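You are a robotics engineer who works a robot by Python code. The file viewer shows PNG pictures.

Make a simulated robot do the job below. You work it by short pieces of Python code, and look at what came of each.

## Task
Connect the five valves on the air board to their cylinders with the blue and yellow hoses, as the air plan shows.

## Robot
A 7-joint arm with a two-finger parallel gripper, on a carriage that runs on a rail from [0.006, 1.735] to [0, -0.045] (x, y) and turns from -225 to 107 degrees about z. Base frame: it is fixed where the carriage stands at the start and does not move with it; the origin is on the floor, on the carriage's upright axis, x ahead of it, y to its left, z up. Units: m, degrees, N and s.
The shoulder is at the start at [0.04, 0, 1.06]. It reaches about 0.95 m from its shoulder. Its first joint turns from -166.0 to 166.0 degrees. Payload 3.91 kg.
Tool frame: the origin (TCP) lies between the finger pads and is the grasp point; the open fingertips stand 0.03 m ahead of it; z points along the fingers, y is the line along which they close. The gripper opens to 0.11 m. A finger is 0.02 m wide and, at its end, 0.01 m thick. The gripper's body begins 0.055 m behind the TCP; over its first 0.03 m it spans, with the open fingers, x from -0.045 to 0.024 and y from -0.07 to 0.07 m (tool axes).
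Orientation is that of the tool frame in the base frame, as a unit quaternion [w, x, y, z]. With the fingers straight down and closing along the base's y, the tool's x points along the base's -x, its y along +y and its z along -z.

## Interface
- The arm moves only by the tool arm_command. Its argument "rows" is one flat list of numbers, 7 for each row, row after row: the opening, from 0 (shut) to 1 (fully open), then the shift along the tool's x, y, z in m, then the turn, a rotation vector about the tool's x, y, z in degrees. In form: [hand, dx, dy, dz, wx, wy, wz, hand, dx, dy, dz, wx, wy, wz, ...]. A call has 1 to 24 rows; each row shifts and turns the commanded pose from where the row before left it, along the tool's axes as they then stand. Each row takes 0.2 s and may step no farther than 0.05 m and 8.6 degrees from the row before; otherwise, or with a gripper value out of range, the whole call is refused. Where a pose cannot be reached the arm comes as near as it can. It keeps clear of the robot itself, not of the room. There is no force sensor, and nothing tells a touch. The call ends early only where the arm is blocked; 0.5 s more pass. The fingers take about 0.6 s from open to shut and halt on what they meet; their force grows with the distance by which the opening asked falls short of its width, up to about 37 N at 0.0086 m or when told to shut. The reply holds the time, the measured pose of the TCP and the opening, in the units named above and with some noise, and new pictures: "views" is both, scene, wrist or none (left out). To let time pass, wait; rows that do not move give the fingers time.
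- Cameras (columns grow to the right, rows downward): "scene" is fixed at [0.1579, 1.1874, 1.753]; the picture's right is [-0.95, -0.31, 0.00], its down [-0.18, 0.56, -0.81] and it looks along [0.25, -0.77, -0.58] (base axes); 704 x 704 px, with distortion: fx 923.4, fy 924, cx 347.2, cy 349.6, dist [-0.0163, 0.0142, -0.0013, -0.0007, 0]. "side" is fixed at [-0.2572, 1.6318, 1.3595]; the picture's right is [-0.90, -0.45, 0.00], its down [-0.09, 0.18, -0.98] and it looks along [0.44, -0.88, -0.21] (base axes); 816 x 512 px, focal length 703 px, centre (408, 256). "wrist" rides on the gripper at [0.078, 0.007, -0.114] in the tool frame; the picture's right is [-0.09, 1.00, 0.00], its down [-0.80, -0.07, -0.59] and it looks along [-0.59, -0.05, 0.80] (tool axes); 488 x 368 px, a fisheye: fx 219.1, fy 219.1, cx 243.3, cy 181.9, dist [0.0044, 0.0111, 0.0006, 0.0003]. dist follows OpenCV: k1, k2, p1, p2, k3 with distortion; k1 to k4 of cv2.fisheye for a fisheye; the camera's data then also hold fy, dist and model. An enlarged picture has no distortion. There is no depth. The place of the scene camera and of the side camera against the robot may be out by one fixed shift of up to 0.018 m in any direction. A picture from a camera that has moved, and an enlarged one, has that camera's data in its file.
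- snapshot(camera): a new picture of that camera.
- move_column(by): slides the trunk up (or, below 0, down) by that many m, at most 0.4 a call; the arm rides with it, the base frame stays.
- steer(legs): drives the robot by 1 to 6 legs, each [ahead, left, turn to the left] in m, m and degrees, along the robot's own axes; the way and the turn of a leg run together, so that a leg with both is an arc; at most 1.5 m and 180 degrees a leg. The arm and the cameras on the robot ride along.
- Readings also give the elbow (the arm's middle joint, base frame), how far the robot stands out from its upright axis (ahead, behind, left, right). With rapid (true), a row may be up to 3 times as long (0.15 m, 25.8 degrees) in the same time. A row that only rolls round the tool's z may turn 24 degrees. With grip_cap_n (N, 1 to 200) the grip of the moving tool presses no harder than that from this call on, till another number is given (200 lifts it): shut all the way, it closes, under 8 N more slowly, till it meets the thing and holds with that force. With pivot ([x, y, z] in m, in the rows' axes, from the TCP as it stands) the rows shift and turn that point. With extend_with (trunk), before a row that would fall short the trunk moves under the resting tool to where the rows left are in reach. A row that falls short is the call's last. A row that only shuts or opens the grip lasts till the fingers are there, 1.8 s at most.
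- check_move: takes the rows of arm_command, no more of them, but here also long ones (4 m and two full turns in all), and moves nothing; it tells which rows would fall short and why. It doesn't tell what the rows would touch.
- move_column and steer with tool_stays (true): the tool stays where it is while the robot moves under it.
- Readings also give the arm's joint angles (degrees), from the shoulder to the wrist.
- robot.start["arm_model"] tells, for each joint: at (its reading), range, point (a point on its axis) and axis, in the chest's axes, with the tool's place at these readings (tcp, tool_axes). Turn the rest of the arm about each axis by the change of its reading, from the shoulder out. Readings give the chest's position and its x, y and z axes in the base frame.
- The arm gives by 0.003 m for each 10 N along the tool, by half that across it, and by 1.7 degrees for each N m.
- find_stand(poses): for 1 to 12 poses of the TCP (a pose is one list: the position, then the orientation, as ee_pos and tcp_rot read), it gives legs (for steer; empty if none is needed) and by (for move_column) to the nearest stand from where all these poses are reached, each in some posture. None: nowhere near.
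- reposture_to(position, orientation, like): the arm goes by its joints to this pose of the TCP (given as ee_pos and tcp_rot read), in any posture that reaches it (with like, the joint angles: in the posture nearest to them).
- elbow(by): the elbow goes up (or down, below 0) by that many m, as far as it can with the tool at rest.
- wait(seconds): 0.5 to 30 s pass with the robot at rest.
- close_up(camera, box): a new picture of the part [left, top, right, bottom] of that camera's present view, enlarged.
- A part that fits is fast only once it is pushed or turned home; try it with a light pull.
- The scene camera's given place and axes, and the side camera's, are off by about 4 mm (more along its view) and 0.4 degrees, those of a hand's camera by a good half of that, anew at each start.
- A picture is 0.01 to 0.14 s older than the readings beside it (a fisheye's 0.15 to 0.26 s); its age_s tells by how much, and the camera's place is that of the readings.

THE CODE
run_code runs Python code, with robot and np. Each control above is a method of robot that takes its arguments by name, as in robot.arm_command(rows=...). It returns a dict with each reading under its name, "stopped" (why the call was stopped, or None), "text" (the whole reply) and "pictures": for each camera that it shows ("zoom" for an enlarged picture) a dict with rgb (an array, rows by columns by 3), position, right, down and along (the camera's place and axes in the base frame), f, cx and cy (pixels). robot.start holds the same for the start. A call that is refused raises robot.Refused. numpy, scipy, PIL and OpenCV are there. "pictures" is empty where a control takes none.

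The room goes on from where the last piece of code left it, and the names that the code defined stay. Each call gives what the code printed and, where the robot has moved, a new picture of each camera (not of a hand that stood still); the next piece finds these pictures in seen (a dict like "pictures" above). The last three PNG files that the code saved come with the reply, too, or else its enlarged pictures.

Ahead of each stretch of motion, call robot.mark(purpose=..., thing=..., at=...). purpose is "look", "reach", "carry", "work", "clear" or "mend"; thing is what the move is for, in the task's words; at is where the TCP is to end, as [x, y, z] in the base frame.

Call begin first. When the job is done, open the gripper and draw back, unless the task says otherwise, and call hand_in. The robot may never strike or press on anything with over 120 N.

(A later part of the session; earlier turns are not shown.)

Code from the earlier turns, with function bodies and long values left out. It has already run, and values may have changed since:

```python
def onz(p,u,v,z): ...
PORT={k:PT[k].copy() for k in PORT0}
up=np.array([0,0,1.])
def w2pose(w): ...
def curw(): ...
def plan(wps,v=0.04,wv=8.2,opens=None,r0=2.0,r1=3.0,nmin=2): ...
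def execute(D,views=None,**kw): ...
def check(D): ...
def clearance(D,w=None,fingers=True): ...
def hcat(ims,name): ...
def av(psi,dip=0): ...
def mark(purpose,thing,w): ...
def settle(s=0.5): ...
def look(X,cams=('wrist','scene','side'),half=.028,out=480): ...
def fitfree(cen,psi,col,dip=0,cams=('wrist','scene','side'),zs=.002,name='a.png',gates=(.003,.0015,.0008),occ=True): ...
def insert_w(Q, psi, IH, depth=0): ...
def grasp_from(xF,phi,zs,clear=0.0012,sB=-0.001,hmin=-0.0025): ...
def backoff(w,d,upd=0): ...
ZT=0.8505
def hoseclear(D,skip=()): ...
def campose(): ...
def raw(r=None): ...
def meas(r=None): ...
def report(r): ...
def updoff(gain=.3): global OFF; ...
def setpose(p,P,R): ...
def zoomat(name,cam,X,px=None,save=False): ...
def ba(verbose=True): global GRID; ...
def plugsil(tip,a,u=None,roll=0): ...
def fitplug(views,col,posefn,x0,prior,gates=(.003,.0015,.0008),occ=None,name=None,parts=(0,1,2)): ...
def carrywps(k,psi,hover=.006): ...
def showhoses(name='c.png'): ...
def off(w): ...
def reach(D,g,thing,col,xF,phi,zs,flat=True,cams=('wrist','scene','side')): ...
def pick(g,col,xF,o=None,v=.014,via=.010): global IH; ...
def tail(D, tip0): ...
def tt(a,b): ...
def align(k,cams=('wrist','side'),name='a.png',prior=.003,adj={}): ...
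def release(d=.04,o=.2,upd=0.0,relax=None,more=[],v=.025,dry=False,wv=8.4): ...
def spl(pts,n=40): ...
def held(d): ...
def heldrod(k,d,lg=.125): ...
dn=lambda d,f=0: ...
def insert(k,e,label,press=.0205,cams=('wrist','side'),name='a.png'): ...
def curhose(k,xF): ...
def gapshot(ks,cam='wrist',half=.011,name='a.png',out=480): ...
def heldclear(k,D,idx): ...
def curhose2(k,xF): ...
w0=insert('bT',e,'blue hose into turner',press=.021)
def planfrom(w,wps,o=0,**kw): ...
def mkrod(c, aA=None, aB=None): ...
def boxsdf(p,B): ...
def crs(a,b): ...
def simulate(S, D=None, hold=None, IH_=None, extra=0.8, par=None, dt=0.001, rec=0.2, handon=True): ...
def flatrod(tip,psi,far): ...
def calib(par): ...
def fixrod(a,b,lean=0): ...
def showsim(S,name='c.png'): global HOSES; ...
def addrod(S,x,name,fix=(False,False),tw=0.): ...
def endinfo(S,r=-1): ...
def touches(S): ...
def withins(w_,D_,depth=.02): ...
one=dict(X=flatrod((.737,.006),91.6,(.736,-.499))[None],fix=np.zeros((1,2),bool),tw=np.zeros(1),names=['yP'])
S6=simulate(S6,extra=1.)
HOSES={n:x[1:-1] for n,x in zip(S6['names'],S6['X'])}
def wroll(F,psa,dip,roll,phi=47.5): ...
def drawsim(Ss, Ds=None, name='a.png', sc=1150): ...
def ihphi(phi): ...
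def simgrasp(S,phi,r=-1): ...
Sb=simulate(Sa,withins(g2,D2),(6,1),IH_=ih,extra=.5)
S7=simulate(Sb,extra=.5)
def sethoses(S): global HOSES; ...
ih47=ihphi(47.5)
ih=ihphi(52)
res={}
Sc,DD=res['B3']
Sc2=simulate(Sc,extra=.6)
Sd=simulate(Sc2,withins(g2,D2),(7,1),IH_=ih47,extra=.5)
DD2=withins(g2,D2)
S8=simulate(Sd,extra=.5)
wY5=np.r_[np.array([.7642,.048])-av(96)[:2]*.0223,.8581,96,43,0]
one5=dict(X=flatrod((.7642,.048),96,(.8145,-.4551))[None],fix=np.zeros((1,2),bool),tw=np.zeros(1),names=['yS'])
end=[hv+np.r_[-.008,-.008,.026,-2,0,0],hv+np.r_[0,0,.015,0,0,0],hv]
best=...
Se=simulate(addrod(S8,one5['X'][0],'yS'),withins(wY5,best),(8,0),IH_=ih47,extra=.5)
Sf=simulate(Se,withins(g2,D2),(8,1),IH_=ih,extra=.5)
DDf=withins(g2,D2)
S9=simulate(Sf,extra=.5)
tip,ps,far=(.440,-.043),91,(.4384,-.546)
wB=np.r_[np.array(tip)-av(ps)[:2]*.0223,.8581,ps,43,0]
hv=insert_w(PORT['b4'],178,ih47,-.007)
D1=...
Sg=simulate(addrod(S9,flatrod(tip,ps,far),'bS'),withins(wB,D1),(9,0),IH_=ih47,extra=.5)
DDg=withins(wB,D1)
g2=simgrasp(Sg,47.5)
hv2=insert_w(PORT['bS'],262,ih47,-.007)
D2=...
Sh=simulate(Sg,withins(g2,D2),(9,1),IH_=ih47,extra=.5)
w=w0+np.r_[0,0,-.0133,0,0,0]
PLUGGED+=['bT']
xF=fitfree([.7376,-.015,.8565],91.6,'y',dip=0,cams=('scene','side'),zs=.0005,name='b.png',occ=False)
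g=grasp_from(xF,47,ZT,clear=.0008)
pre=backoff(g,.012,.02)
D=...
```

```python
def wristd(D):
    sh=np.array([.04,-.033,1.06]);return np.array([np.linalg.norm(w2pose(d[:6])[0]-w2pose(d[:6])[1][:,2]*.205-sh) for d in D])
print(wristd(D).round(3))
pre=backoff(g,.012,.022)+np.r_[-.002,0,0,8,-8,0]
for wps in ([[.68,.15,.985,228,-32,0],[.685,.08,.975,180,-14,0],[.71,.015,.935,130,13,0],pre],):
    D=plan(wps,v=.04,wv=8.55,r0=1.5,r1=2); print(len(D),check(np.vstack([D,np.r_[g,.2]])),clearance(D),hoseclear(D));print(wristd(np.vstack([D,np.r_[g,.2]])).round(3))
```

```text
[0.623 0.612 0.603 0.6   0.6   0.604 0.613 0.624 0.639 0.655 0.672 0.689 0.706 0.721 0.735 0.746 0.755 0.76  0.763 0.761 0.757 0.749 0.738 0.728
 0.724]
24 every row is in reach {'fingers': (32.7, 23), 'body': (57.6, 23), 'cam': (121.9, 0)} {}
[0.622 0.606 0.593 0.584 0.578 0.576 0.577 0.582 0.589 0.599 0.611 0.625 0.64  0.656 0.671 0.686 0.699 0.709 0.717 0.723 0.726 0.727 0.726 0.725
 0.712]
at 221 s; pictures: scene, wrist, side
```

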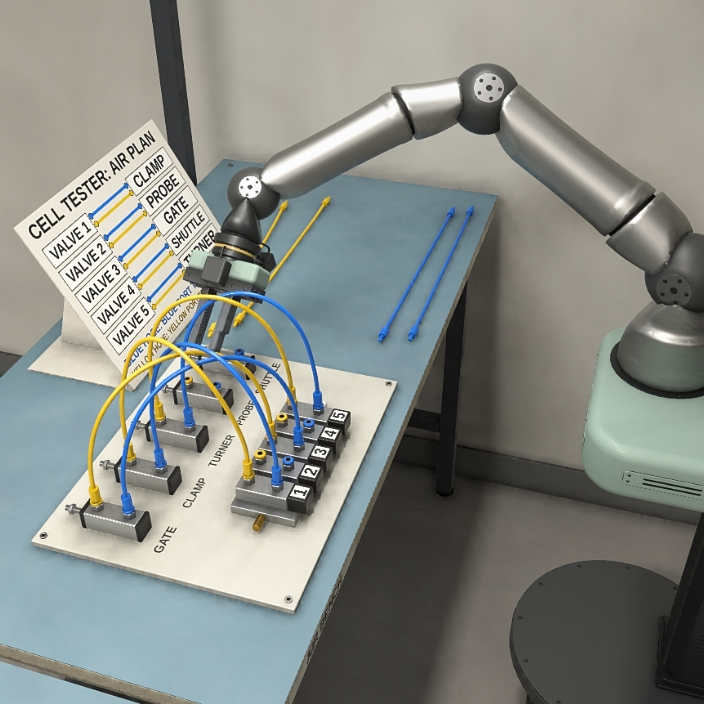

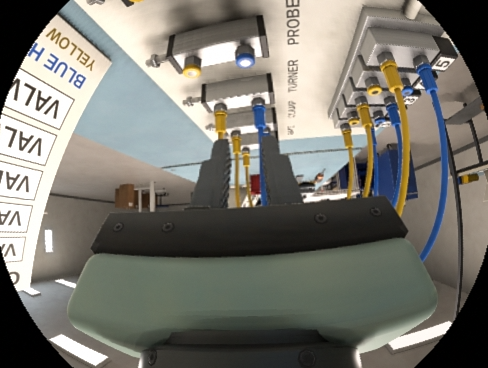

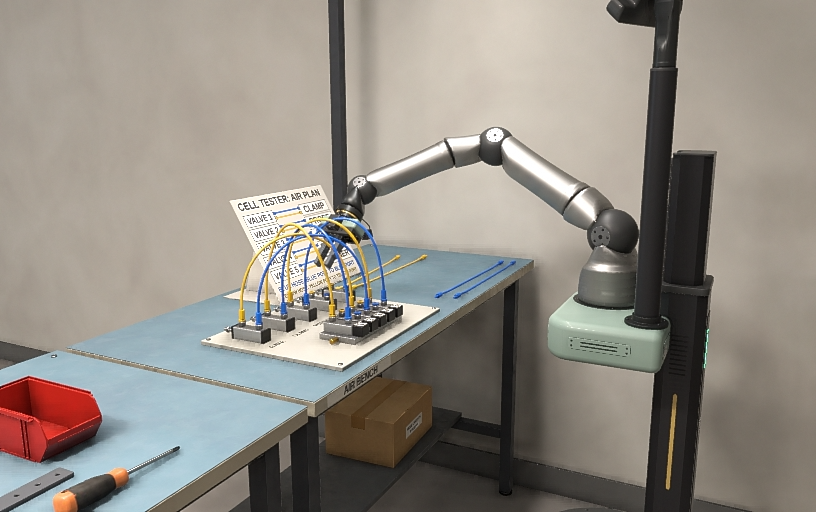

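```python
xF,g=reach(D,g,'yellow hose','y',xF,47,ZT); print(g)
```

```text
t 226.3 stop None F [ 0.7364 -0.0236  0.887 ] err mm [ 1.4  0.5 -1.9] rot [-0.1  -0.06  0.  ] w 0.0221 q [10.2, 70.5, 1.7, 37.0, 31.7, 85.1, 66.1] chest [-0.0001, -0.0329, 1.0607]
t 226.8 stop None F [ 0.7366 -0.0238  0.8872] err mm [ 1.6  0.3 -1.7] rot [-0.12 -0.19 -0.13] w 0.0221 q [10.2, 70.4, 1.7, 37.0, 31.7, 85.0, 66.1] chest [-0.0001, -0.0329, 1.0607]
OFF [ 1.53 -0.4  -1.53] [-0.14 -0.15 -0.09] cam [ 2.3 -0.3 -0.2]
plug centre [ 0.7378 -0.0194  0.8556] psi,dip,roll [89.8749  0.2852 -7.0813] sd [0.2077 0.272  0.2347] [0.255  0.4031 2.0016]
hA 0.8
[ 0.7378 -0.0177  0.8581 89.8749 43.      0.    ]
at 227 s; pictures: scene, wrist, side, b.png
```

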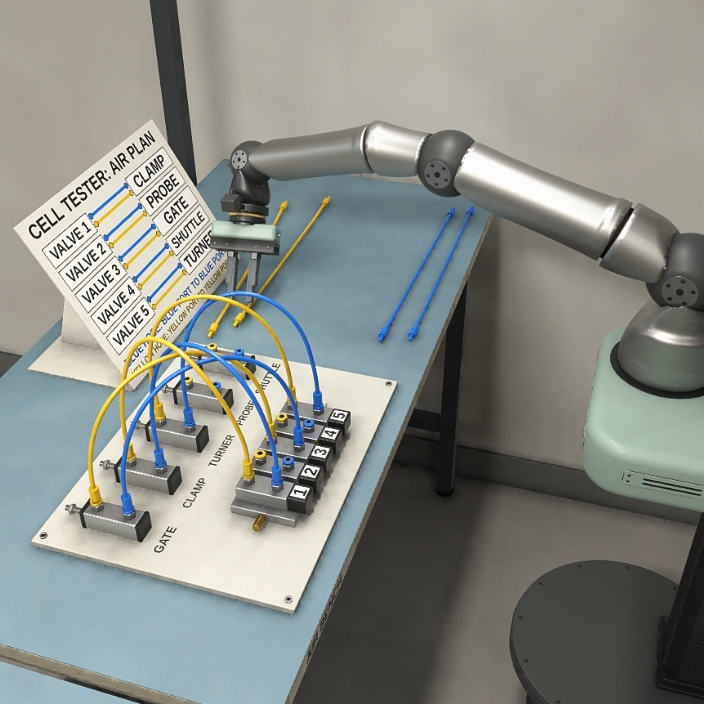

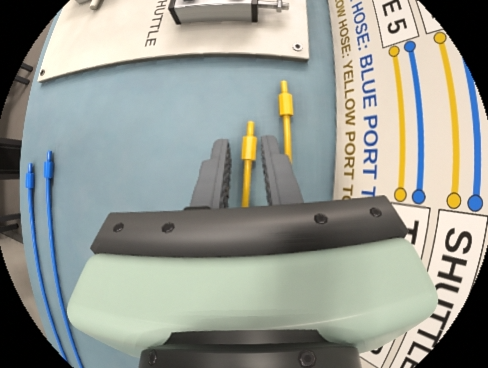

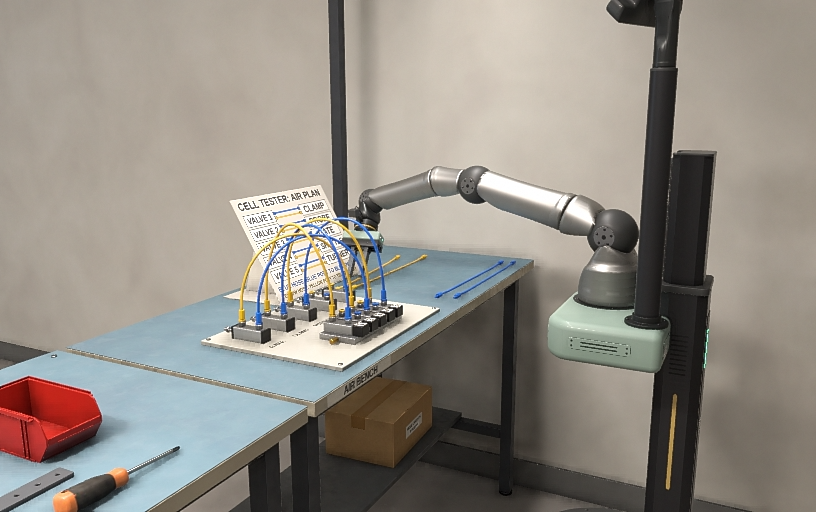

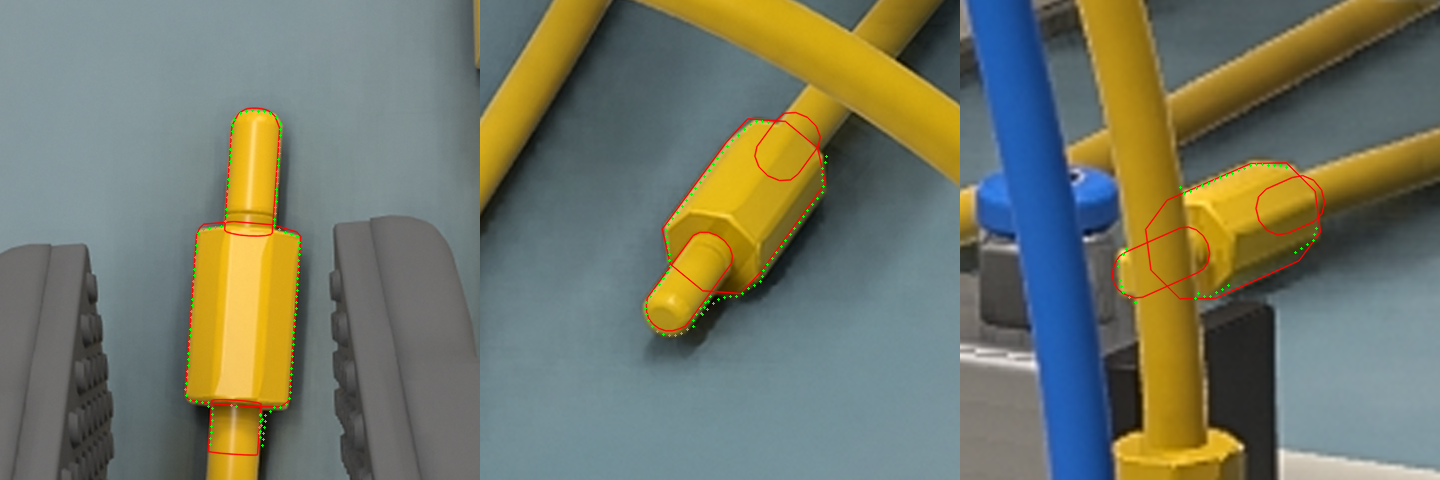

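```python
pick(g,'y',xF,via=.012)
w=curw()
hov=carrywps('yP',210,.007)
wps=[w+np.r_[-.004,.003,.028,0,-5,0],wroll([.705,.02,.94],82,26,40),wroll([.675,.11,.972],70,62,100),hov+np.r_[-.004,-.014,.026,-2,0,0],hov+np.r_[0,0,.015,0,0,0],hov]
D=plan(wps,v=.035,wv=8.5); print(len(D),check(D),clearance(D[2:]),hoseclear(D)); print(wristd(D).round(3))
S=simulate(dict(one,X=flatrod((.7378,.005),90,(.736,-.4985))[None]),withins(w,D),(0,0),extra=.5);print(endinfo(S),touches(S))
```

```text
t 228.6 stop None F [ 0.7376 -0.0183  0.8591] err mm [ 1.3 -1.  -0.6] rot [ 0.08 -0.32  0.26] w 0.0108 q [13.6, 70.6, 5.3, 45.0, 38.1, 77.5, 65.4] chest [-0.0001, -0.0329, 1.0607]
t 229.1 stop None F [ 0.7376 -0.0183  0.8591] err mm [ 1.3 -1.  -0.6] rot [ 0.08 -0.32  0.26] w 0.0108 q [13.6, 70.6, 5.3, 45.1, 38.1, 77.5, 65.4] chest [-0.0001, -0.0329, 1.0607]
OFF [ 1.54 -0.5  -1.45] [-0.1  -0.19 -0.04] cam [ 2.1 -0.7 -1.9]
expected [-2.2691 -0.1052 30.1697] [47.0996  0.      0.    ]
in hand [-1.9503 -0.0582 30.2138] [47.4546 -0.3934  0.0054] sd [0.2743 0.0865 0.508 ] [0.8484 0.2396 1.9953] tip [0.7378 0.0049 0.8568] axis [-0.004   1.      0.0062]
24 every row is in reach {'fingers': (23.8, 21), 'body': (70.5, 21), 'cam': (63.6, 21)} {'yTb': (36, 21)}
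[0.709 0.702 0.677 0.645 0.614 0.584 0.559 0.543 0.531 0.518 0.505 0.491 0.478 0.466 0.456 0.457 0.469 0.486 0.502 0.518 0.534 0.55  0.552 0.551]
[0.712, -0.181, 0.853, 251.008, 8.825, -90.84] {}
at 229 s; pictures: scene, wrist, side, a.png
```

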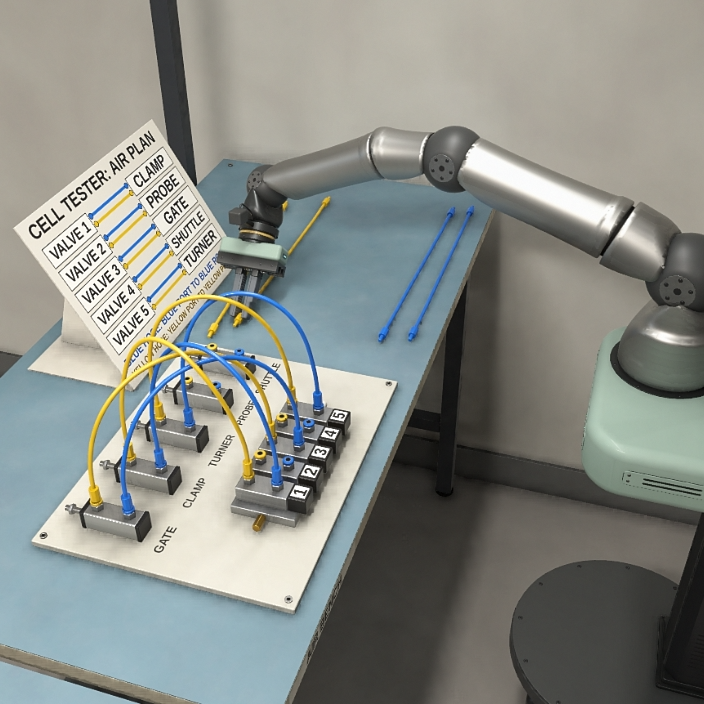

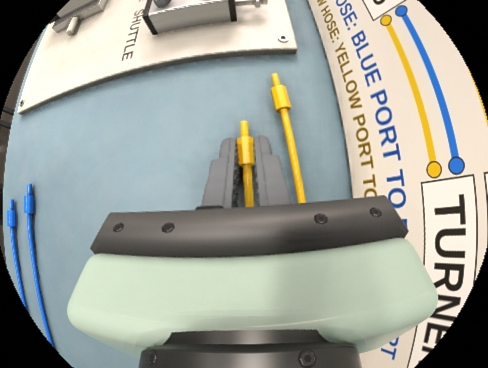

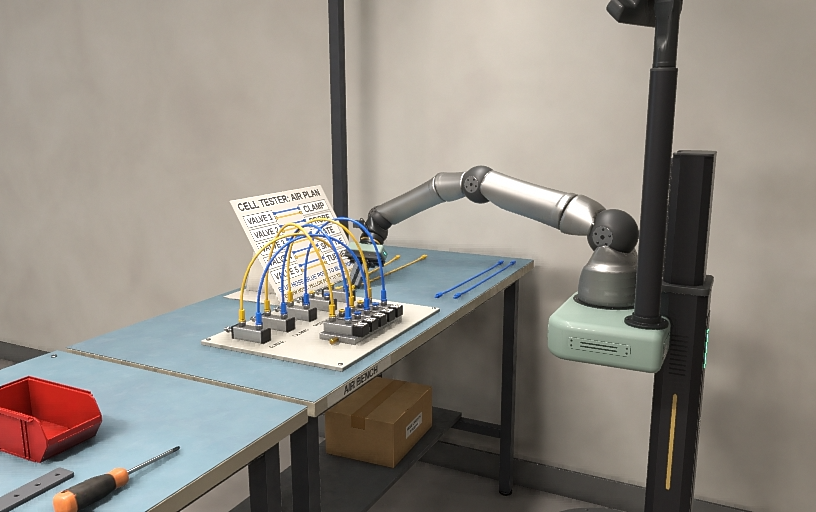

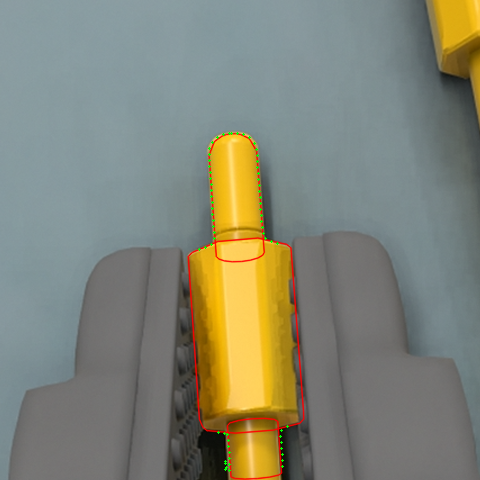

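```python
mark('carry','yellow hose',hov);execute(D);settle();updoff()
e,rec=align('yP',cams=('wrist','side','scene'))
```

```text
t 234.3 stop None F [0.7182 0.2143 0.9315] err mm [ 1.8  0.6 -1.7] rot [-0.19 -0.05 -0.17] w 0.0108 q [-4.5, 41.9, 17.5, 95.7, -25.5, -2.6, 8.9] chest [0.0, -0.0329, 1.0607]
t 234.8 stop None F [0.7182 0.2141 0.9316] err mm [ 1.8  0.4 -1.6] rot [-0.12 -0.14 -0.28] w 0.0108 q [-4.5, 41.9, 17.5, 95.7, -25.5, -2.6, 8.9] chest [-0.0001, -0.0329, 1.0607]
OFF [ 1.63 -0.42 -1.61] [-0.09 -0.16 -0.1 ] cam [ 2.1 -1.4 -2.6]
wrist port [0.04 0.66] 0.96 tip [ 0.15 -0.34] -0.04
side port [-0.13 -0.22] 0.61 tip [-1.16  0.71] -0.01
scene port [-0.15  0.08] 0.68 tip [0.03 3.09] 0.03
predicted port-tip [-0.2383  0.0315 -6.8818] measured [-0.6769 -0.4128 -5.7434] sd [0.1257 0.1133 0.2036] res [-0.1 -0.5  2.4  0.7 -2.2 -0.3]
at 235 s; pictures: scene, wrist, side, a.png
```

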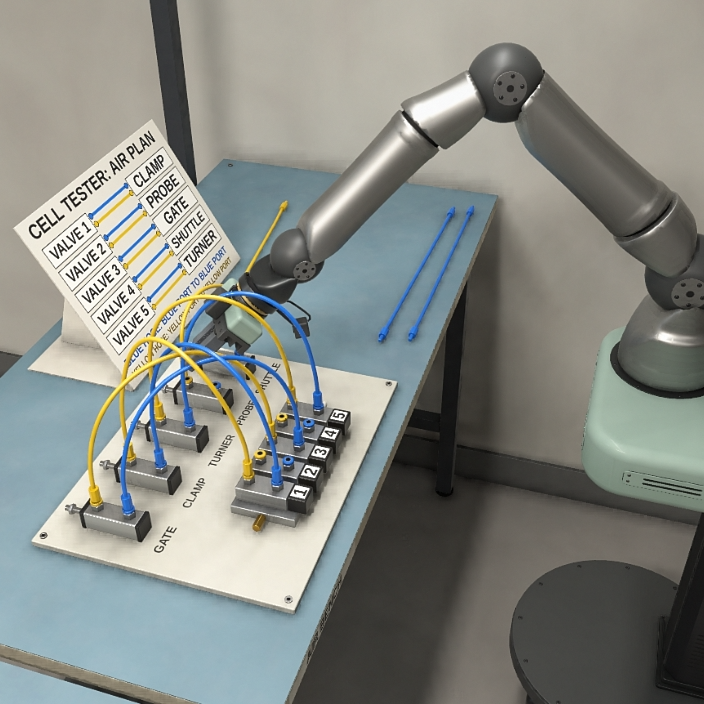

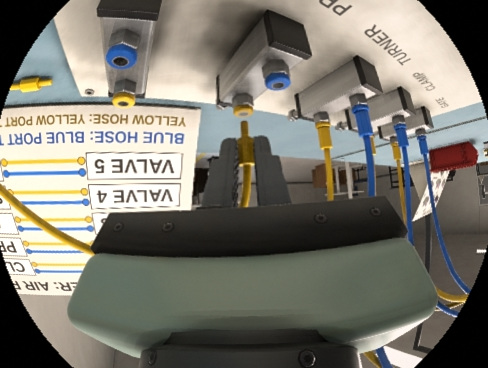

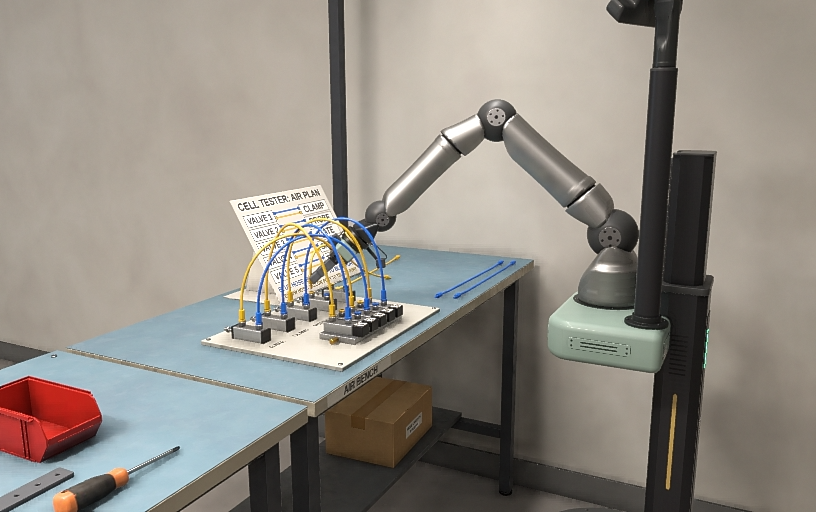

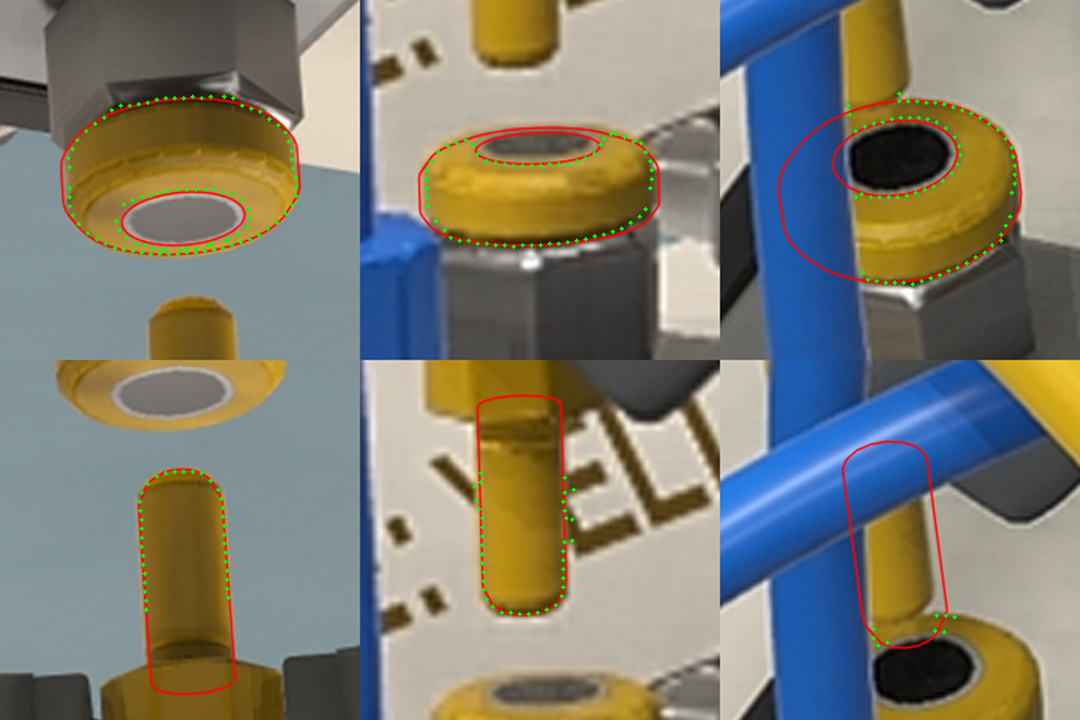

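```python
e,rec=align('yP',cams=('wrist','side'),name='b.png')
assert np.abs(e[:2]).max()<.002
w0=insert('yP',e,'yellow hose into probe',press=.021)
```

```text
wrist port [0.04 0.66] 0.97 tip [ 0.15 -0.34] -0.04
side port [-0.08 -0.23] 0.61 tip [-1.15  0.71] -0.01
predicted port-tip [-0.2383  0.0315 -6.8818] measured [-1.0694 -0.6059 -5.6166] sd [0.1684 0.1258 0.2069] res [ 0.1 -0.7  0.2  1. ]
t 235.9 stop None F [0.7165 0.2124 0.9213] err mm [ 1.2 -0.8  0.8] rot [ 0.05 -0.62 -0.38] w 0.0108 q [-5.3, 42.6, 16.2, 96.3, -25.2, -4.6, 8.8] chest [-0.0004, -0.033, 1.0608]
t 237.5 stop None F [0.7165 0.2132 0.9126] err mm [ 1.5  0.3 -3.7] rot [-0.12 -0.14 -0.28] w 0.0108 q [-5.9, 43.4, 15.4, 96.2, -24.8, -5.0, 8.7] chest [0.0004, -0.0327, 1.0604]
t 238.0 stop None F [0.7164 0.2133 0.9127] err mm [ 1.5  0.4 -3.7] rot [-0.15 -0.04 -0.27] w 0.0108 q [-5.9, 43.4, 15.4, 96.1, -24.9, -4.8, 8.7] chest [0.0004, -0.0328, 1.0607]
pull deflection mm -2.1
at 238 s; pictures: scene, wrist, side, b.png, a.png
```

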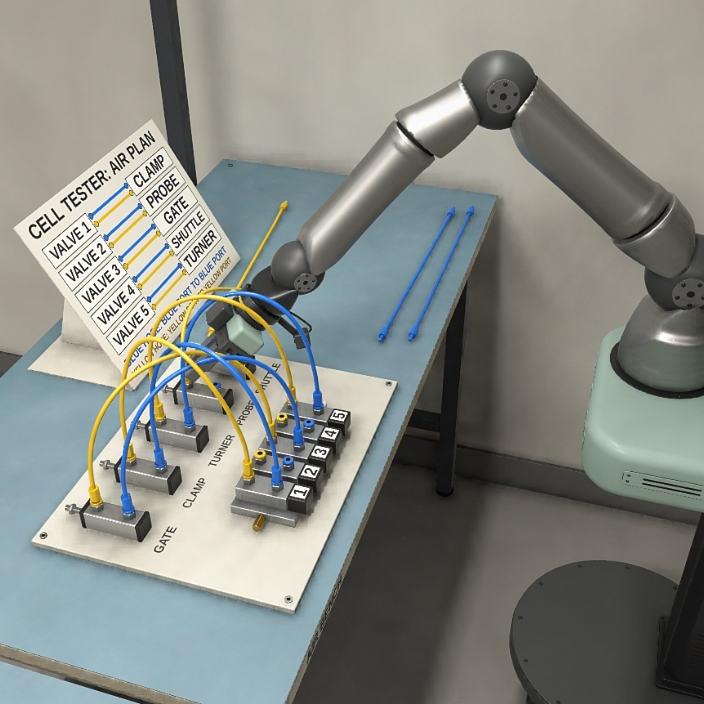

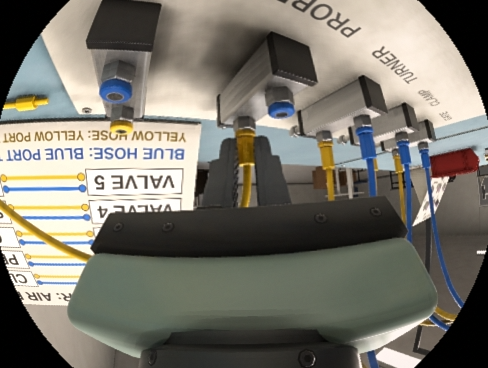

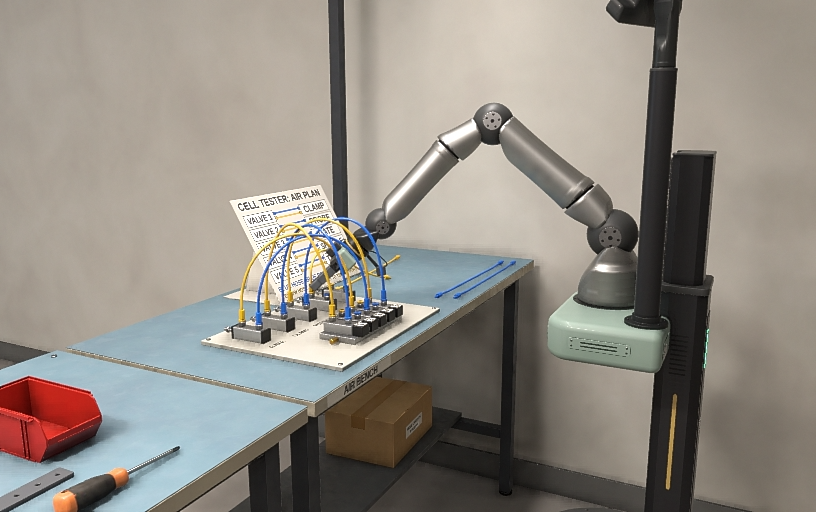

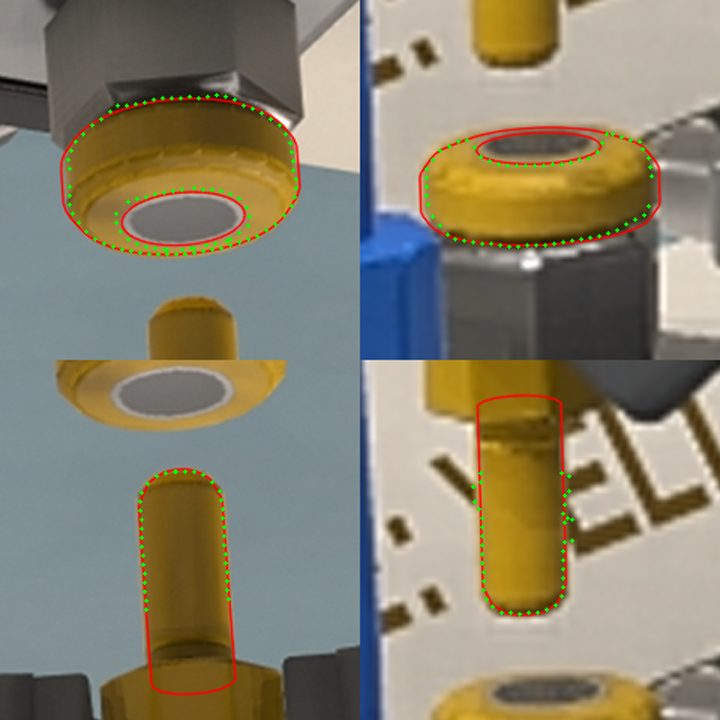

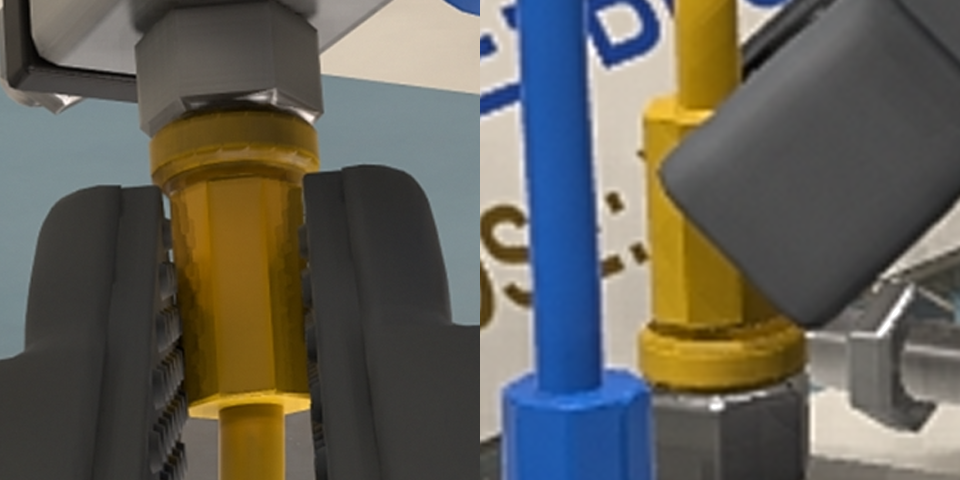

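```python
w=w0+np.r_[0,0,-.0133,0,0,0]
release(relax=w,d=.04); PLUGGED.append('yP')
V=look(np.array([.72,-.155,.858]),('scene','side'),half=.06);hcat([v['rgb'] for v in V],'a.png')
```

```text
t 239.7 stop None F [0.6912 0.198  0.94  ] err mm [ 1.4 -0.2 -1.3] rot [-0.11 -0.08  0.25] w 0.0218 q [-2.1, 37.8, 18.6, 102.2, -25.7, -4.7, 8.5] chest [0.0, -0.0329, 1.0607]
at 240 s; pictures: scene, wrist, side, a.png
```

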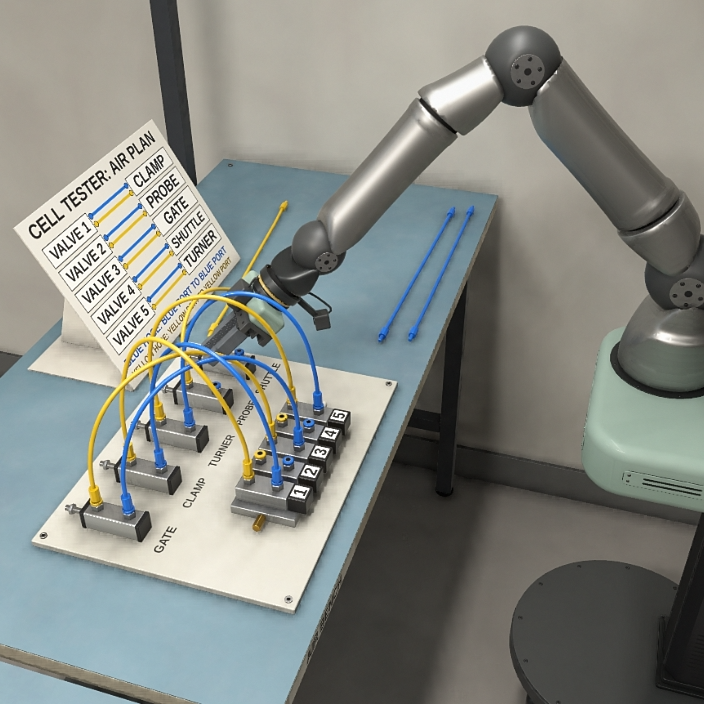

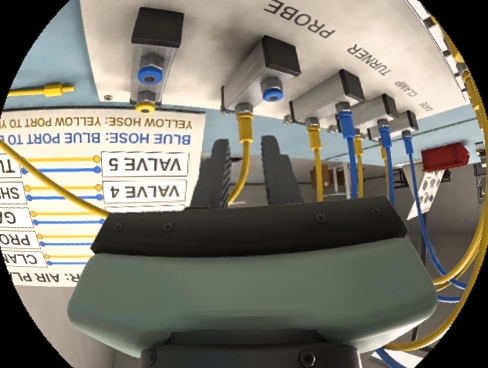

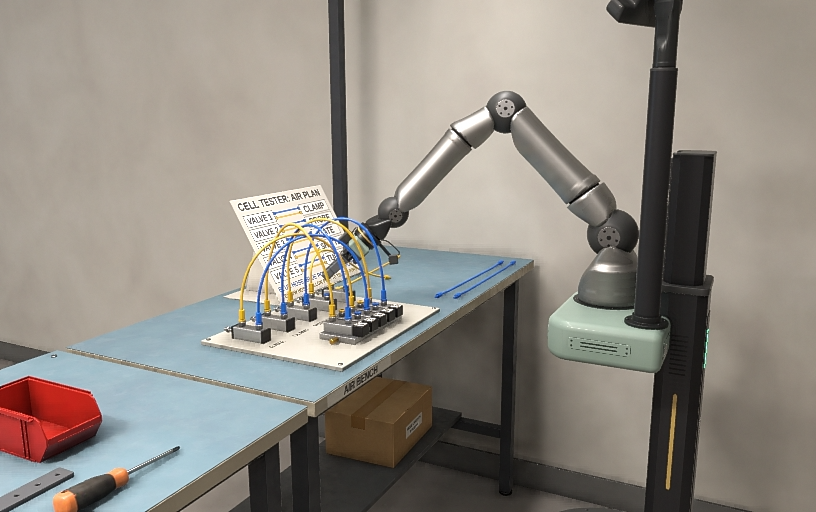

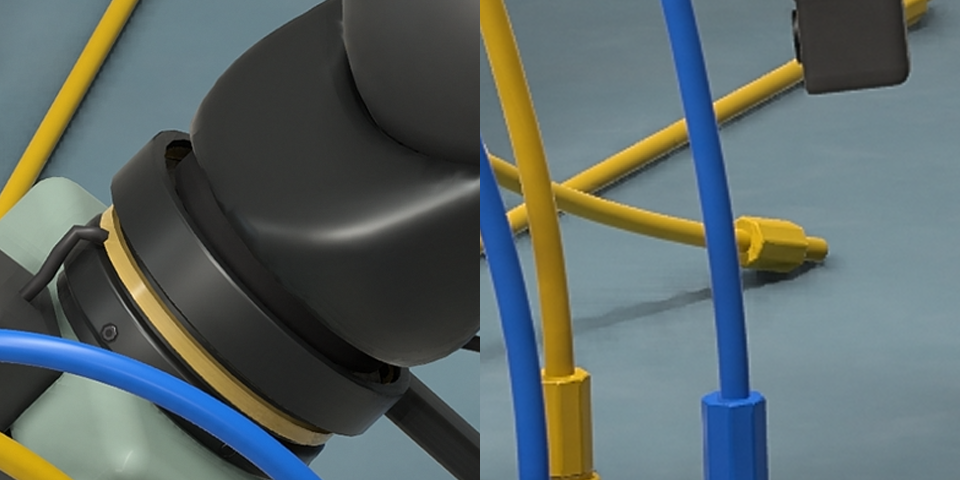

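```python
X=onz(V[1],292,245,.8578);print(X)
xF=fitfree(X,252,'y',dip=12,cams=('side',),zs=.0004,name='b.png',occ=False,gates=(.003,.0015,.0008))
HOSES['cur']=curhose2('yP',xF); print(HOSES['cur'][::3].round(3))
g=grasp_from(xF,52,ZT,hmin=-.0005); pre=backoff(g,.012,.024); print(g)
w=curw()
wps=[[.662,.15,.972,215,-42,0],[.655,.04,.985,232,-12,0],[.69,-.09,.95,248,16,0],pre+np.r_[0,.005,.018,0,0,0],pre]
D=plan(wps,v=.04,wv=8.3); t=check(np.vstack([D,np.r_[g,.2]])); print(len(D),t,clearance(D),hoseclear(D),wristd(D).max())
showhoses()
```

```text
[ 0.7062 -0.1568  0.8578]
plug centre [ 0.7085 -0.1574  0.8578] psi,dip,roll [261.1486  14.6461  -5.525 ] sd [0.7964 1.4034 0.3798] [1.1005 0.3926 3.4834]
[[ 0.719  0.214  0.923]
 [ 0.72   0.202  0.976]
 [ 0.723  0.153  0.992]
 [ 0.724  0.101  0.975]
 [ 0.724  0.052  0.951]
 [ 0.723  0.003  0.926]
 [ 0.721 -0.046  0.901]
 [ 0.717 -0.096  0.878]
 [ 0.71  -0.148  0.86 ]]
hA -0.5
[  0.7084  -0.1584   0.8572 261.1486  23.3539   0.    ]
15 every row is in reach {'fingers': (37.3, 0), 'body': (64.9, 0), 'cam': (91.4, 0)} {'yTb': (34, 0), 'curf': (25, 14)} 0.6886336868879575
at 240 s; pictures: scene, wrist, side, b.png, c.png
```

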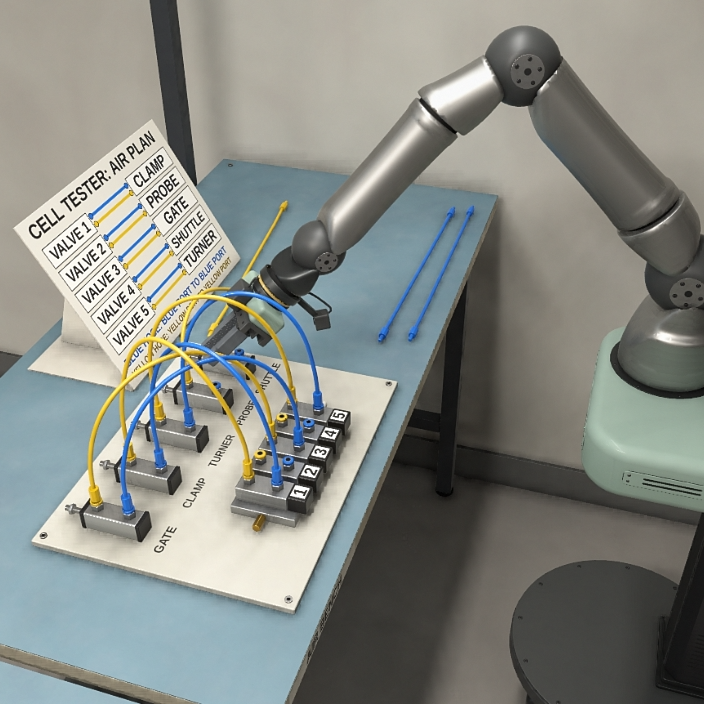

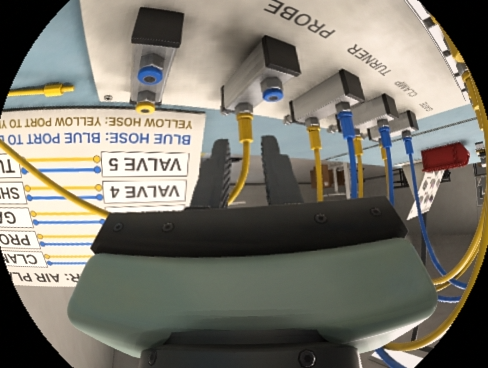

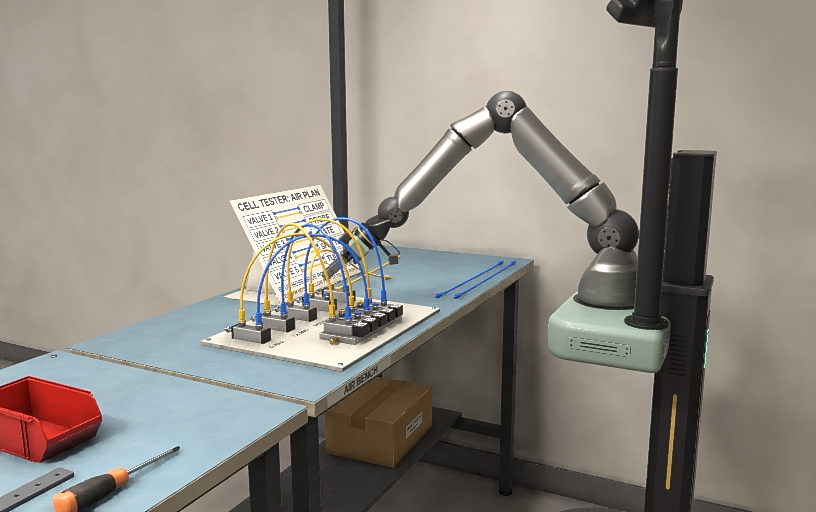

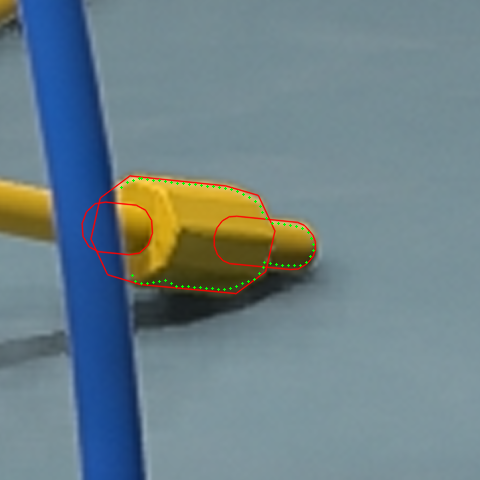

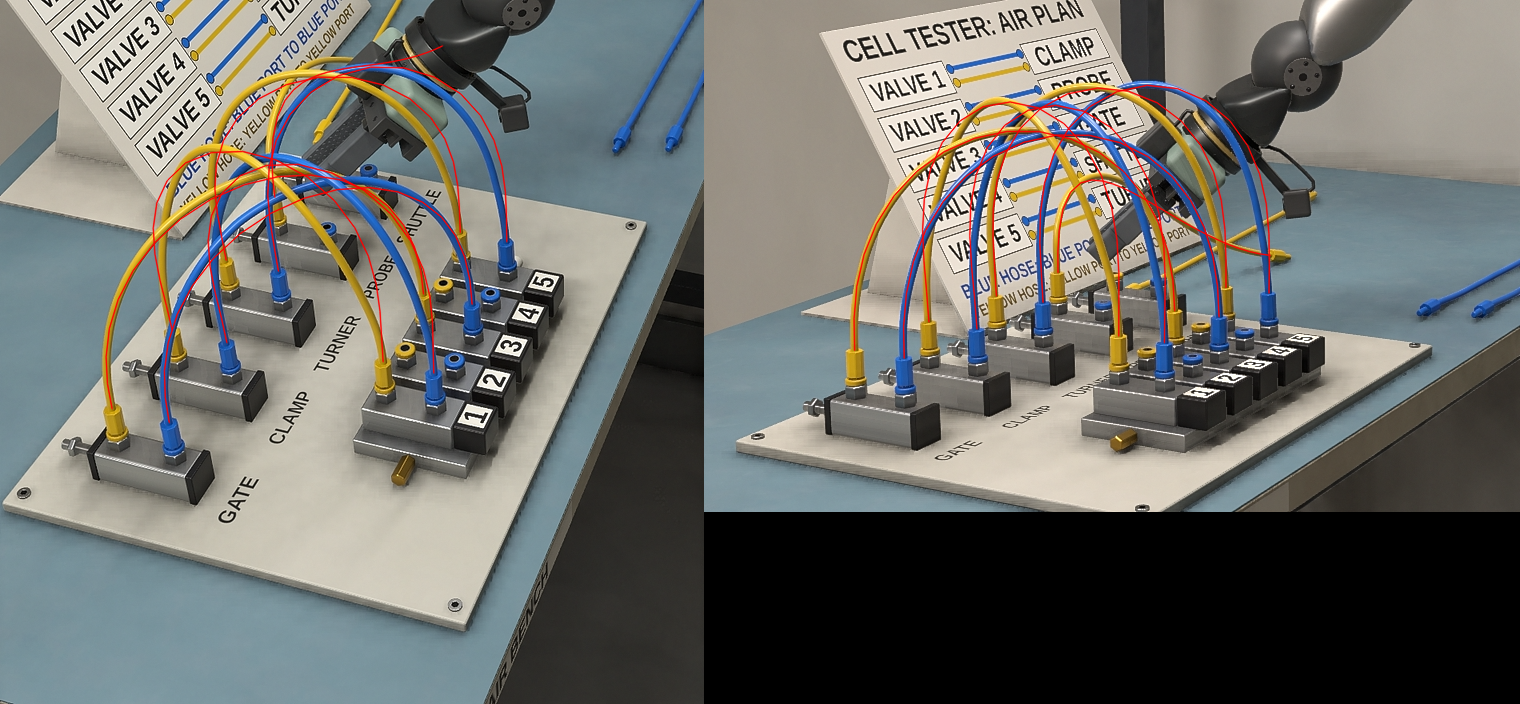

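```python
mark('reach','yellow hose free end',g);execute(D);settle();updoff()
xF=fitfree(xF[:3],xF[3],'y',dip=13,cams=('wrist','scene','side'),zs=.001,name='b.png',gates=(.005,.003,.0015,.0008))
g=grasp_from(xF,52,ZT,hmin=-.0005); print(g)
```

```text
t 243.1 stop None F [ 0.7099 -0.1528  0.8911] err mm [ 0.8  1.  -1.2] rot [-0.04  0.12 -0.2 ] w 0.0218 q [17.8, 62.9, 35.3, 56.7, -55.5, 79.3, -61.7] chest [-0.0002, -0.0317, 1.0604]
t 243.6 stop None F [ 0.7099 -0.1527  0.8915] err mm [ 0.8  1.  -0.7] rot [-0.12  0.05 -0.18] w 0.0218 q [17.8, 62.8, 35.4, 56.7, -55.5, 79.3, -61.7] chest [-0.0003, -0.0317, 1.0604]
OFF [ 1.44 -0.21 -1.35] [-0.09 -0.09 -0.14] cam [ 1.1 -0.9 -0.7]
plug centre [ 0.7077 -0.1556  0.8579] psi,dip,roll [261.301   14.5309  -6.7851] sd [0.2052 0.2776 0.2537] [0.2898 0.2894 1.7286]
hA -0.5
[  0.7075  -0.1566   0.8573 261.301   23.4691   0.    ]
at 244 s; pictures: scene, wrist, side, b.png
```

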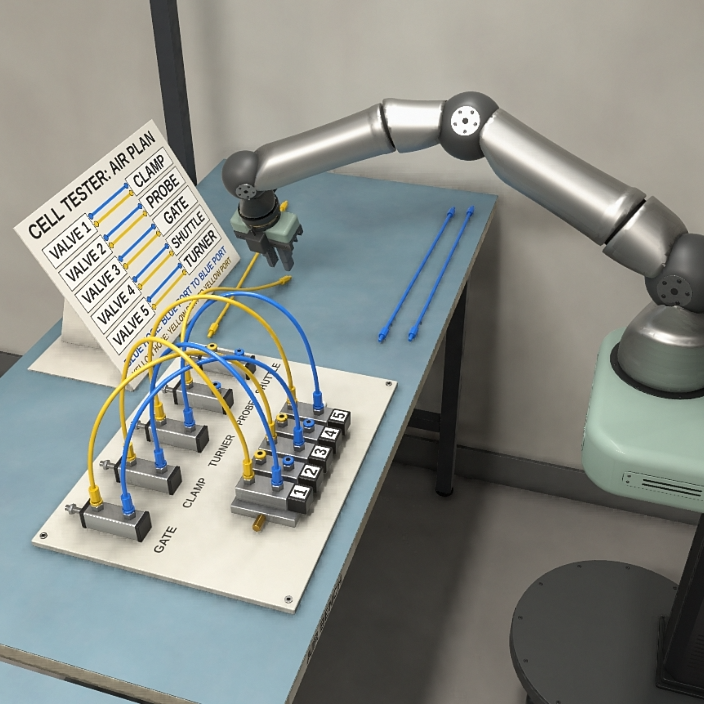

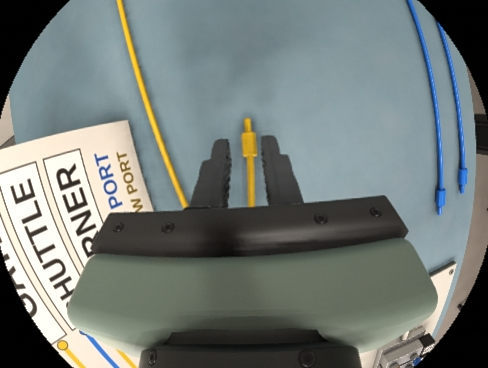

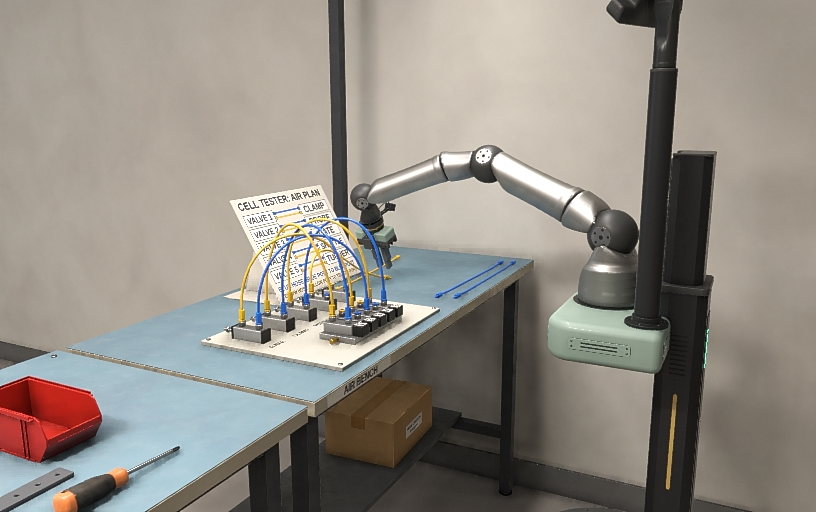

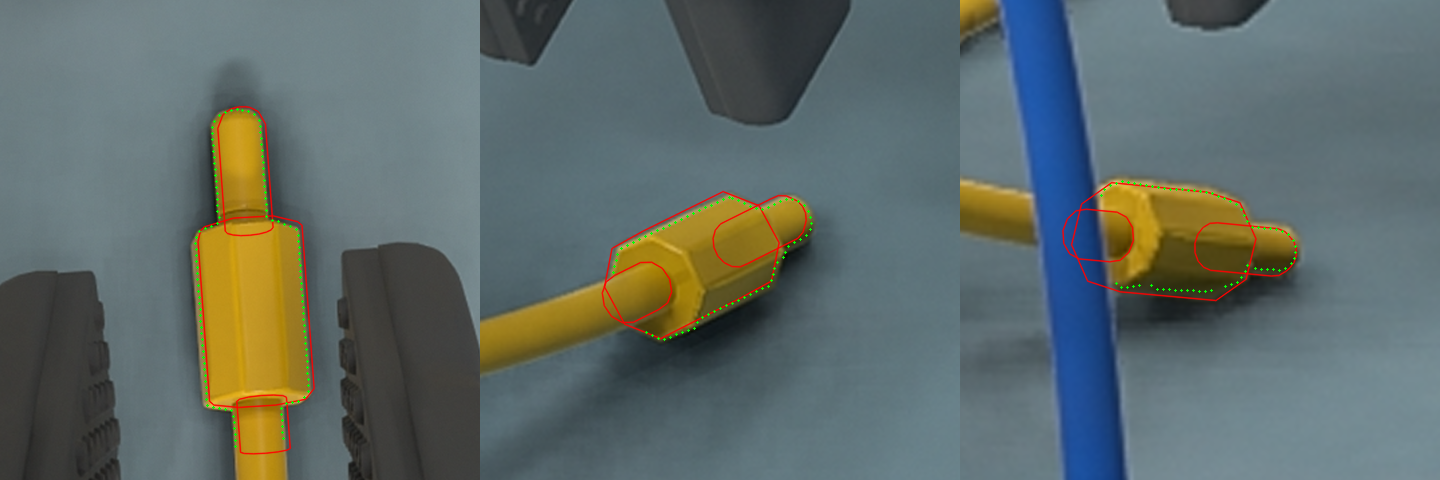

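```python
g[2]+=.0004; pick(g,'y',xF); 
cur=HOSES.pop('cur'); w=curw()
hov=carrywps('y2',180,.007); print(hov)
wps=[w+np.r_[-.005,.012,.035,-1,-8,0],[.615,-.02,.99,230,-24,0],[.50,.13,1.05,198,-48,0],[.466,.27,1.05,183,-52,0],[.478,.343,.995,180,-52,0],hov+np.r_[-.03,0,.02,0,0,0],hov+np.r_[0,0,.011,0,0,0],hov]
D=plan(wps,v=.04,wv=8.4); print(len(D),check(D),clearance(D[3:]),hoseclear(D)); print(D.round(3))
Sa=addrod(S6,mkrod(cur,-up,av(xF[3],xF[4])),'yP',(True,False),np.radians(-90))
Sb=simulate(Sa,withins(w,D),(6,1),extra=.5);print(touches(Sb))
```

```text
t 245.3 stop None F [ 0.7071 -0.1579  0.8581] err mm [ 1.  -1.5 -1. ] rot [-0.03 -0.05  0.09] w 0.011 q [18.8, 65.2, 36.0, 58.8, -58.0, 76.5, -59.6] chest [-0.0011, -0.0335, 1.0624]
t 245.8 stop None F [ 0.7072 -0.1579  0.8581] err mm [ 1.1 -1.5 -1. ] rot [-0.03 -0.05  0.09] w 0.011 q [18.8, 65.2, 36.0, 58.8, -58.0, 76.5, -59.6] chest [-0.0011, -0.0335, 1.0624]
OFF [ 1.37 -0.41 -1.27] [-0.08 -0.07 -0.1 ] cam [ 1.1 -0.8 -0.9]
expected [-1.0888 -0.0113 29.3924] [51.9354  0.      0.    ]
in hand [-0.9597 -0.3502 29.4283] [52.5183 -0.5597 -0.0314] sd [0.2682 0.0925 0.5068] [0.8877 0.2595 1.998 ] tip [ 0.7047 -0.1789  0.8522] axis [-0.1385 -0.9606 -0.241 ]
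[  0.5482   0.3436   0.9414 179.2701 -52.5148  -0.9198]
24 every row is in reach {'fingers': (16.8, 20), 'body': (56.3, 20), 'cam': (93.6, 20)} {'bGf': (10, 22), 'bGb': (17, 23), 'yGf': (20, 22), 'yCf': (19, 22), 'bCf': (14, 21), 'bCb': (11, 23)}
[[  0.705  -0.154   0.868 261.158  21.515   0.      0.   ]
 [  0.701  -0.145   0.894 260.314  15.538   0.      0.   ]
 [  0.692  -0.128   0.917 257.688   7.821   0.      0.   ]
 [  0.68   -0.11    0.935 253.507   0.808   0.      0.   ]
 [  0.667  -0.09    0.95  248.434  -5.597   0.      0.   ]
 [  0.652  -0.07    0.963 242.857 -11.572   0.      0.   ]
 [  0.636  -0.048   0.975 237.017 -17.291   0.      0.   ]
 [  0.618  -0.025   0.987 231.102 -22.933   0.      0.   ]
 [  0.599   0.      1.002 225.167 -28.553   0.      0.   ]
 [  0.576   0.026   1.016 219.039 -33.93    0.      0.   ]
 [  0.552   0.052   1.03  212.971 -38.824   0.      0.   ]
 [  0.53    0.079   1.041 207.041 -43.105   0.      0.   ]
 [  0.51    0.109   1.048 201.33  -46.534   0.      0.   ]
 [  0.495   0.143   1.05  196.167 -48.627   0.      0.   ]
 [  0.483   0.178   1.05  191.622 -50.069   0.      0.   ]
 [  0.474   0.214   1.05  187.602 -51.181   0.      0.   ]
 [  0.467   0.251   1.05  184.265 -51.885   0.      0.   ]
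 [  0.467   0.288   1.046 182.155 -52.      0.      0.   ]
 [  0.47    0.321   1.026 181.01  -52.      0.      0.   ]
 [  0.478   0.343   0.996 180.028 -52.      0.      0.   ]
 [  0.505   0.344   0.969 179.352 -52.418  -0.747   0.   ]
 [  0.535   0.344   0.958 179.27  -52.515  -0.92    0.   ]
 [  0.548   0.344   0.948 179.27  -52.515  -0.92    0.   ]
 [  0.548   0.344   0.941 179.27  -52.515  -0.92    0.   ]]
{}
at 246 s; pictures: scene, wrist, side, a.png
```

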